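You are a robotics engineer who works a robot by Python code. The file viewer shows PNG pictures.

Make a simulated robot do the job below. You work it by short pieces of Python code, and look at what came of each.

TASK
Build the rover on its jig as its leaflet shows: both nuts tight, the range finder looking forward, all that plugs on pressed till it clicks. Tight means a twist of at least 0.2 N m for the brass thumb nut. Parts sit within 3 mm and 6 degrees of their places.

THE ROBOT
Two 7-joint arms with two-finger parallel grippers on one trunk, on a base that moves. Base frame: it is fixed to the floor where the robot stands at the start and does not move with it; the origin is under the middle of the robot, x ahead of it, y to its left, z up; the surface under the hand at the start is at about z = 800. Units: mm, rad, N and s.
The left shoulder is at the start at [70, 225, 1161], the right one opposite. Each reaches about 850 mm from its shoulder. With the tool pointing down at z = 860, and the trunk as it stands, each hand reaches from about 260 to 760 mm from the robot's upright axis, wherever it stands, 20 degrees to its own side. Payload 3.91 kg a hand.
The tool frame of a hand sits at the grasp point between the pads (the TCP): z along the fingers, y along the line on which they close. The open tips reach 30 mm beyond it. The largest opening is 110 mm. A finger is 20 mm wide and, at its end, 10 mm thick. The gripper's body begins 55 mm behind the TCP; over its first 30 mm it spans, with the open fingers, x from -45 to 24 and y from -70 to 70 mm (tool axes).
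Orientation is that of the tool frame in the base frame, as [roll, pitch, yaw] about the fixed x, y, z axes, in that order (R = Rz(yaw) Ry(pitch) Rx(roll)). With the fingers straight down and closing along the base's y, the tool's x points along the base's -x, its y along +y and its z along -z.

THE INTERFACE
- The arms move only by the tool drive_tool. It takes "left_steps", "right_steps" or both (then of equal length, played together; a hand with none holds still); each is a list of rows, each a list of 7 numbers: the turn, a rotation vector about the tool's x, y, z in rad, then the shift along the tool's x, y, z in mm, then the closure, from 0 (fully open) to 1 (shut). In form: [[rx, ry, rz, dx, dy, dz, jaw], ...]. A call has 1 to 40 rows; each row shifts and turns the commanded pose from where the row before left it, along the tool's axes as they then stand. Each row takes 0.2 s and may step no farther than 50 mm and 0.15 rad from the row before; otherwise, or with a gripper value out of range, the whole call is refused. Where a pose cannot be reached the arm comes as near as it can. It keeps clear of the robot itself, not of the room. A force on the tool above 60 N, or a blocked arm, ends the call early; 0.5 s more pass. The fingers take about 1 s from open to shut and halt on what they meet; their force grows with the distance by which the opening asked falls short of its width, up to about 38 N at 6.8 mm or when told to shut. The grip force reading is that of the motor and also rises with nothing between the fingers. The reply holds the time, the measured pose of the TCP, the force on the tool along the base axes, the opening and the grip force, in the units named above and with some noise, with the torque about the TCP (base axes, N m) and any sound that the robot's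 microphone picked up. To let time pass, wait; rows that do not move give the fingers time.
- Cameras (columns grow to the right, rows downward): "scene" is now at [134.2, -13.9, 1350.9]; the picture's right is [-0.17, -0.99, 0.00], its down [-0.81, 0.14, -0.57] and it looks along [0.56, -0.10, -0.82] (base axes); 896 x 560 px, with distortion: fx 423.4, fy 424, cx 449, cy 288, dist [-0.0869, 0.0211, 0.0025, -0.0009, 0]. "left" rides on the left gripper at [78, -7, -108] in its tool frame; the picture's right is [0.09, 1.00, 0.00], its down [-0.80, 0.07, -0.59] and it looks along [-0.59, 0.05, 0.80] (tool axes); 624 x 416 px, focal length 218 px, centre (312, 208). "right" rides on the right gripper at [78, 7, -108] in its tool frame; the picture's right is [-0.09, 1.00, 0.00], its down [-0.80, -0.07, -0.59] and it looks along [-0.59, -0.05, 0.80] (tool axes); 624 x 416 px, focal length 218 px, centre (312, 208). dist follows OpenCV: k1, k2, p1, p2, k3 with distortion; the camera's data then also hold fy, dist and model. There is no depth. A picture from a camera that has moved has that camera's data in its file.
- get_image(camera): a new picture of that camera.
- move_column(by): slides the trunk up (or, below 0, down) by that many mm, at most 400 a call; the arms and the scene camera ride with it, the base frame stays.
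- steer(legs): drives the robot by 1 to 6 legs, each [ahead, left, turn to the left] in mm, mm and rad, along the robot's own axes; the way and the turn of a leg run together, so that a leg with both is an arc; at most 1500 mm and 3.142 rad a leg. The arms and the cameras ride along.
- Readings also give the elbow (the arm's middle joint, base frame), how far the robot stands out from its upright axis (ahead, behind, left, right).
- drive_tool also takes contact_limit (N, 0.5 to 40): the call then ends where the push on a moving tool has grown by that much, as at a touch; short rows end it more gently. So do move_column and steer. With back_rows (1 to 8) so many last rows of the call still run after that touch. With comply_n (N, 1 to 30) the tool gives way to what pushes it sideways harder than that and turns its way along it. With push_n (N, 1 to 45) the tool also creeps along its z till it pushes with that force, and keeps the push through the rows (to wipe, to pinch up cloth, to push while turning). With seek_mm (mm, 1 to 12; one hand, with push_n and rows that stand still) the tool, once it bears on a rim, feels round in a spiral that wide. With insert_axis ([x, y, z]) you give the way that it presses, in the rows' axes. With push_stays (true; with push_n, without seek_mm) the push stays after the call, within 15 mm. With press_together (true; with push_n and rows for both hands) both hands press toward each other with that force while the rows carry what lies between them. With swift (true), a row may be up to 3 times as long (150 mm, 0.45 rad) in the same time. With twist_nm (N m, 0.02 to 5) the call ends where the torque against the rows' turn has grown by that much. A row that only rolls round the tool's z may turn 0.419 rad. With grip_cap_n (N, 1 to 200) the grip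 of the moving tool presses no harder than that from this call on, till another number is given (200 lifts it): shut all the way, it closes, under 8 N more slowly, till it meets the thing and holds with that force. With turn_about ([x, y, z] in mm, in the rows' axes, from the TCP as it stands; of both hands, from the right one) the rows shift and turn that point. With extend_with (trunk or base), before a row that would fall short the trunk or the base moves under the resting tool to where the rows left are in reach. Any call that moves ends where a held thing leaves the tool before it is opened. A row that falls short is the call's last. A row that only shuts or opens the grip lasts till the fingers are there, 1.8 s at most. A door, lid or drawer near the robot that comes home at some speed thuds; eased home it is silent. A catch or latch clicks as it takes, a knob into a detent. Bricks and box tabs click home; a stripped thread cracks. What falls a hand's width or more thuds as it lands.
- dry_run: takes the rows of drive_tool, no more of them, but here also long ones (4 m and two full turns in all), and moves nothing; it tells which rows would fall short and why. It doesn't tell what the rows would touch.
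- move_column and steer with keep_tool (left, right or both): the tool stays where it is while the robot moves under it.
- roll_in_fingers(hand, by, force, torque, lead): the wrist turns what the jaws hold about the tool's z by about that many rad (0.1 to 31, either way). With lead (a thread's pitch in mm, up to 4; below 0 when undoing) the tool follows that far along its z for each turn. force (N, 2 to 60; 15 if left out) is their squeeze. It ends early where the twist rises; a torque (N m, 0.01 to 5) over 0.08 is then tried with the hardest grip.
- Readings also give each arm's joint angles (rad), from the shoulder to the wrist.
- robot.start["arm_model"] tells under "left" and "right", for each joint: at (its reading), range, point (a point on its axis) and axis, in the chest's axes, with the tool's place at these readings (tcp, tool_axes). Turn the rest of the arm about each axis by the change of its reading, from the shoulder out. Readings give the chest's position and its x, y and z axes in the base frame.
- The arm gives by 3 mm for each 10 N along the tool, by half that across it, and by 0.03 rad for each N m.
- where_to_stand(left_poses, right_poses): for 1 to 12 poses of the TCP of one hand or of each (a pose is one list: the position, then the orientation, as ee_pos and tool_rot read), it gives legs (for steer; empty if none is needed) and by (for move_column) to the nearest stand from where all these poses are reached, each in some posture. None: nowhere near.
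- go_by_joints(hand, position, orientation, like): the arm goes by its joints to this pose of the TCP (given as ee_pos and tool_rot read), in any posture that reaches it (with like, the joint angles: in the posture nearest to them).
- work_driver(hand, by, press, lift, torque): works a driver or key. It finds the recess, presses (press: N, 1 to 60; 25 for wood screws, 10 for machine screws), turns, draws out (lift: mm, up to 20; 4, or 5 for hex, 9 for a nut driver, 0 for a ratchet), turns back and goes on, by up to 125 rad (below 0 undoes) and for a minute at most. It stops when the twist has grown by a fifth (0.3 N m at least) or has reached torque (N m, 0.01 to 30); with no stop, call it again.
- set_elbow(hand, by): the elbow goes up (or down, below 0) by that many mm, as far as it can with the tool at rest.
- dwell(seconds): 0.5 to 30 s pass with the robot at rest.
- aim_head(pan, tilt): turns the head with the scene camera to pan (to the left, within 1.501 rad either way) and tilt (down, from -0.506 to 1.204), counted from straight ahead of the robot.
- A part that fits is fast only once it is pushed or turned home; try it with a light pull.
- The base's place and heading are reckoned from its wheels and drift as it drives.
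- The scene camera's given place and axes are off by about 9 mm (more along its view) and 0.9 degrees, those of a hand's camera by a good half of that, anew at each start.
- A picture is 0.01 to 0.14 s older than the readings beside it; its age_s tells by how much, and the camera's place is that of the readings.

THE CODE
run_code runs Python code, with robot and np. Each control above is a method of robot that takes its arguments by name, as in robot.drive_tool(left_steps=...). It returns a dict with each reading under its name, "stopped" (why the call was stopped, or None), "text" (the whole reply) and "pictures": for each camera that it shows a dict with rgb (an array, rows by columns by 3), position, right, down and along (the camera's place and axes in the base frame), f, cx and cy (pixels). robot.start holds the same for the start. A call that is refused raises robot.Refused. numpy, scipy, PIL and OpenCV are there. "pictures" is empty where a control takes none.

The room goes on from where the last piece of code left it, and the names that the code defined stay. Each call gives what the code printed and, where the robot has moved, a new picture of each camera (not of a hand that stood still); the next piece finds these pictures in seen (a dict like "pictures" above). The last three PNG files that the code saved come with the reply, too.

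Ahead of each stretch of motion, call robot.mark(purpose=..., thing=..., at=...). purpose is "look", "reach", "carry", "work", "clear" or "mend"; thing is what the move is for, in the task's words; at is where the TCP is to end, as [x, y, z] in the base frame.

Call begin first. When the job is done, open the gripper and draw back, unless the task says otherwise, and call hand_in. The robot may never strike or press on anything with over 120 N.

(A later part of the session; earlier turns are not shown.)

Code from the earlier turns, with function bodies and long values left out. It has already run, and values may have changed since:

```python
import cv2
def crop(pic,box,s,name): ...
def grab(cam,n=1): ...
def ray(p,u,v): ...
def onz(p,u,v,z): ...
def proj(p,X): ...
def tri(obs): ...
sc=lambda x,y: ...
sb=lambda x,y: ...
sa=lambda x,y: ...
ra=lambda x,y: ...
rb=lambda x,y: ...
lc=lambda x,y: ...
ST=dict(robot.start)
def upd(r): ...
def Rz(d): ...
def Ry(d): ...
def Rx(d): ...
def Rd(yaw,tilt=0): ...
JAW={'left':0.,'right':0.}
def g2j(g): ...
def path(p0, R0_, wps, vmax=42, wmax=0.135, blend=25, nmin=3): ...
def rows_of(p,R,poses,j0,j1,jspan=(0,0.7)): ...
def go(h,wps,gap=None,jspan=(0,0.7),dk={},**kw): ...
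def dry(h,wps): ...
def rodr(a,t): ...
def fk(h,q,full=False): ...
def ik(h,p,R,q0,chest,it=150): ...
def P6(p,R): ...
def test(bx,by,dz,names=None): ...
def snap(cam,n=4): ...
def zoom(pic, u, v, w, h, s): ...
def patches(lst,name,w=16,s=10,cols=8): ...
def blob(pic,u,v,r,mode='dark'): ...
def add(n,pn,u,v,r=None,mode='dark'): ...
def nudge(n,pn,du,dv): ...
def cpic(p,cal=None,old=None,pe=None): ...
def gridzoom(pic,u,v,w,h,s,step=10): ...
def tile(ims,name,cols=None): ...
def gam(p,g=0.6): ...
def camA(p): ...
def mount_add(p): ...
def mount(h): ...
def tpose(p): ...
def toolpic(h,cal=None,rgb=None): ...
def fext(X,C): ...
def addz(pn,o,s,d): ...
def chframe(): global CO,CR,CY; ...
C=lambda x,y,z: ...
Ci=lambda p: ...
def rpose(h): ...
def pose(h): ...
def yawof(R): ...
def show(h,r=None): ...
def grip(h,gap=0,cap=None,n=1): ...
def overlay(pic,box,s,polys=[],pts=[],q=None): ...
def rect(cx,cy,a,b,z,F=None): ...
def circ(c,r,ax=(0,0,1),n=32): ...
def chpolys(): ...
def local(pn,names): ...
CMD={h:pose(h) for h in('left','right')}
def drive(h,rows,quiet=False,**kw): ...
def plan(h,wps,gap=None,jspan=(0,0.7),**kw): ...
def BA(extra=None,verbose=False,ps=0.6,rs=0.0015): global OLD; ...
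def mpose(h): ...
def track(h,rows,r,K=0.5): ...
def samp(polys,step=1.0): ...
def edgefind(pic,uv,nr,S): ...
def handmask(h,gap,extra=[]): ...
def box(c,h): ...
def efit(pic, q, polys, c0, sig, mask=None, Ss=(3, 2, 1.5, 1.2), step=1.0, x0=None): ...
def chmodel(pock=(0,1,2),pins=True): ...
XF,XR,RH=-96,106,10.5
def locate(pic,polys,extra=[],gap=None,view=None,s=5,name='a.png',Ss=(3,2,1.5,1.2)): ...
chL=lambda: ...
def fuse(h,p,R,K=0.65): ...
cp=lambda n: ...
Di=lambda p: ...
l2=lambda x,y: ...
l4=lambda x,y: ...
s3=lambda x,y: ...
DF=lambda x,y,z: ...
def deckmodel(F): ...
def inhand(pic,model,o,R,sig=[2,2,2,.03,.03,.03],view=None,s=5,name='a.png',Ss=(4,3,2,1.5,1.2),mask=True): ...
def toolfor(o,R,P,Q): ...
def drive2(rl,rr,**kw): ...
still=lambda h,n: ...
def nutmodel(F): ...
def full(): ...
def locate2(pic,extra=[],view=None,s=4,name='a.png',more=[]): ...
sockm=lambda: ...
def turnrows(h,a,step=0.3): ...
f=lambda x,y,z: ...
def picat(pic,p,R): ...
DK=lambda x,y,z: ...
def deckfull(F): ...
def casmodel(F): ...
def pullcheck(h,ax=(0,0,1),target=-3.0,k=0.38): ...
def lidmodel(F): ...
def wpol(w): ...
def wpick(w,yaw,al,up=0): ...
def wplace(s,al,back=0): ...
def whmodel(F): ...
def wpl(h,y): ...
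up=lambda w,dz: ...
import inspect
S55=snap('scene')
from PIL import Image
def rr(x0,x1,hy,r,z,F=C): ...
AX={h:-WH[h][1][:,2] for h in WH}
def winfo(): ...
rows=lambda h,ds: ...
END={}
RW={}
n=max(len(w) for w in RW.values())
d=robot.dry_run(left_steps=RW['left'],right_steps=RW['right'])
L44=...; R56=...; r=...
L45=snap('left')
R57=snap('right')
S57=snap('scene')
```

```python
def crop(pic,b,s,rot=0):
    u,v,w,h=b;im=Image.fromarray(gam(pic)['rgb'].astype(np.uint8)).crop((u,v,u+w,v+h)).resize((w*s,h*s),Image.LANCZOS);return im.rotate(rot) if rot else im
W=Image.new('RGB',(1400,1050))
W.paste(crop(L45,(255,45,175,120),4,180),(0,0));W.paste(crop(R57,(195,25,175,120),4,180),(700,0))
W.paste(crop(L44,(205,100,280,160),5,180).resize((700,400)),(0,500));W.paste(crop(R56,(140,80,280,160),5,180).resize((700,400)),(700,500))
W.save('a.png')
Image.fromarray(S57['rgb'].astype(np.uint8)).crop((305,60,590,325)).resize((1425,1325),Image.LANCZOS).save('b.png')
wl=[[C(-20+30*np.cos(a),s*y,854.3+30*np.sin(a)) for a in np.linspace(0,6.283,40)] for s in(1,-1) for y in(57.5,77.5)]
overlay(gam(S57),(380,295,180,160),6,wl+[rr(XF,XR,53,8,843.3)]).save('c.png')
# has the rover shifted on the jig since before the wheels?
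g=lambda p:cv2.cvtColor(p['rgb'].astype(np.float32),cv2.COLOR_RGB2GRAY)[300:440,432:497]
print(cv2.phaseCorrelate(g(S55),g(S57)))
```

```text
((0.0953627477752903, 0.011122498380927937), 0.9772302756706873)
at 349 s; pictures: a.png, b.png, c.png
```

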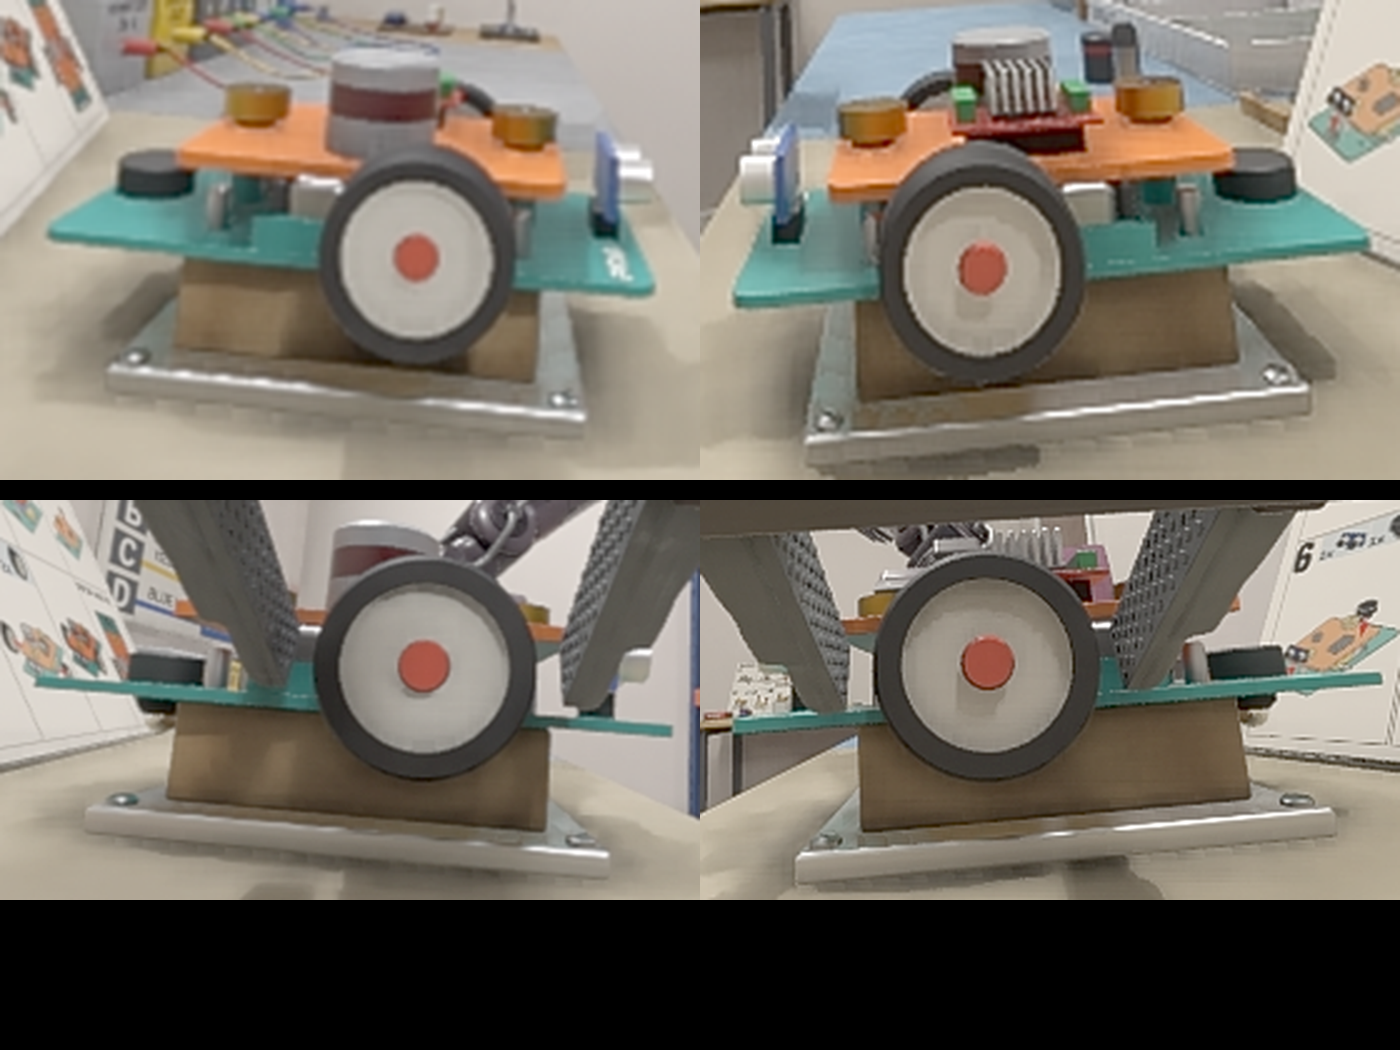

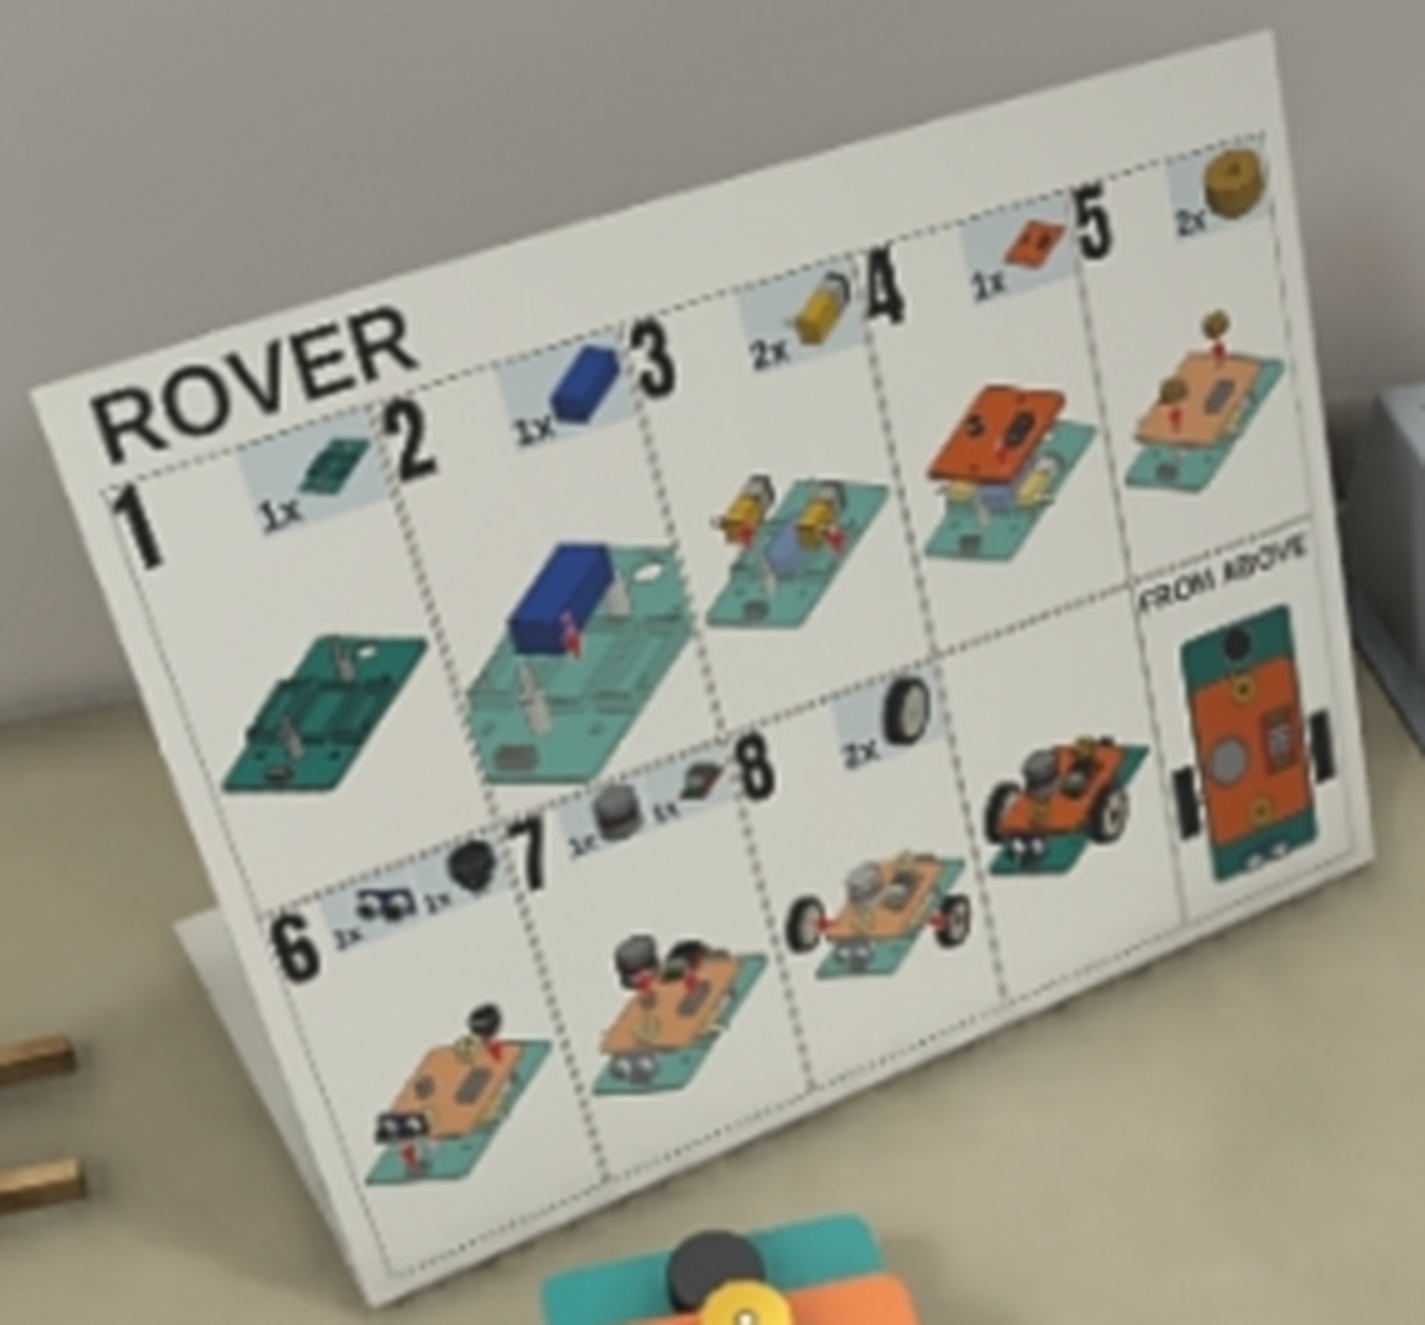

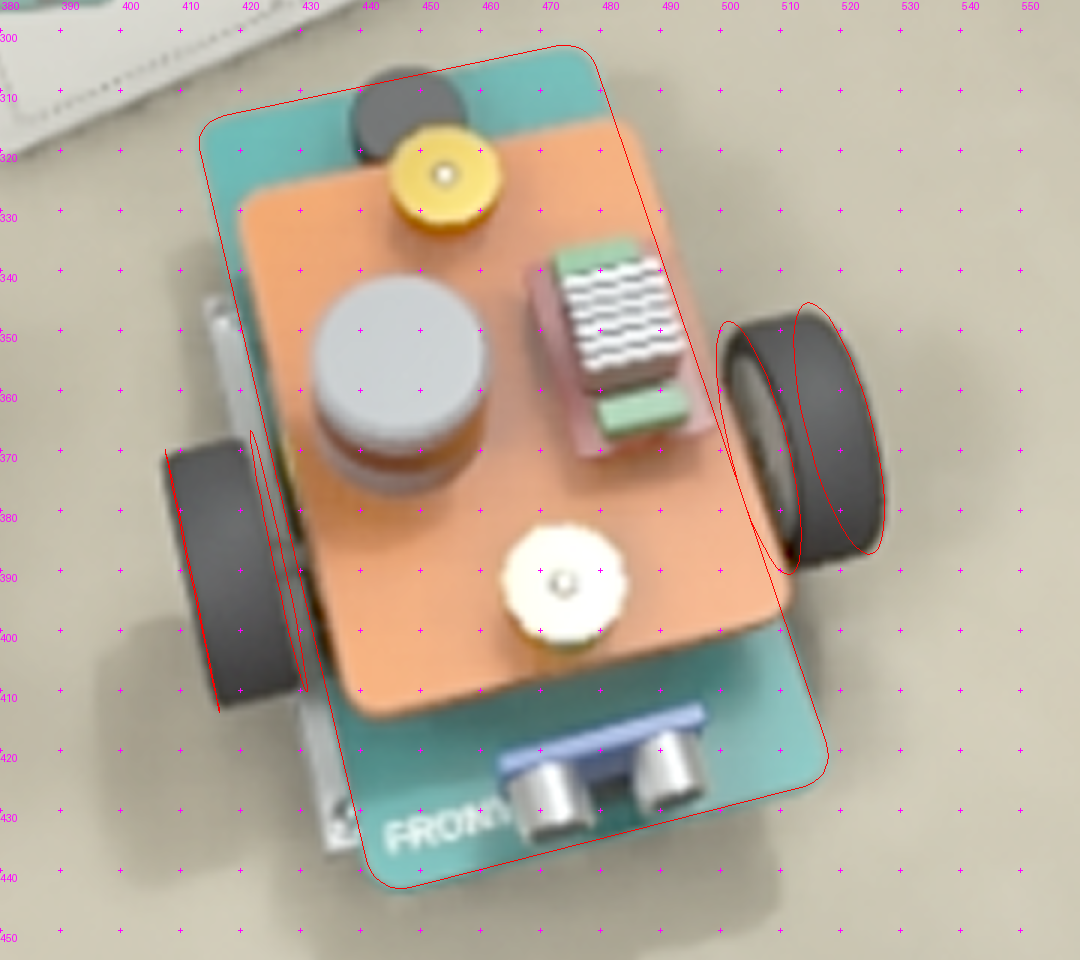

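Request:
hand_in()

```text
Handed in.
```

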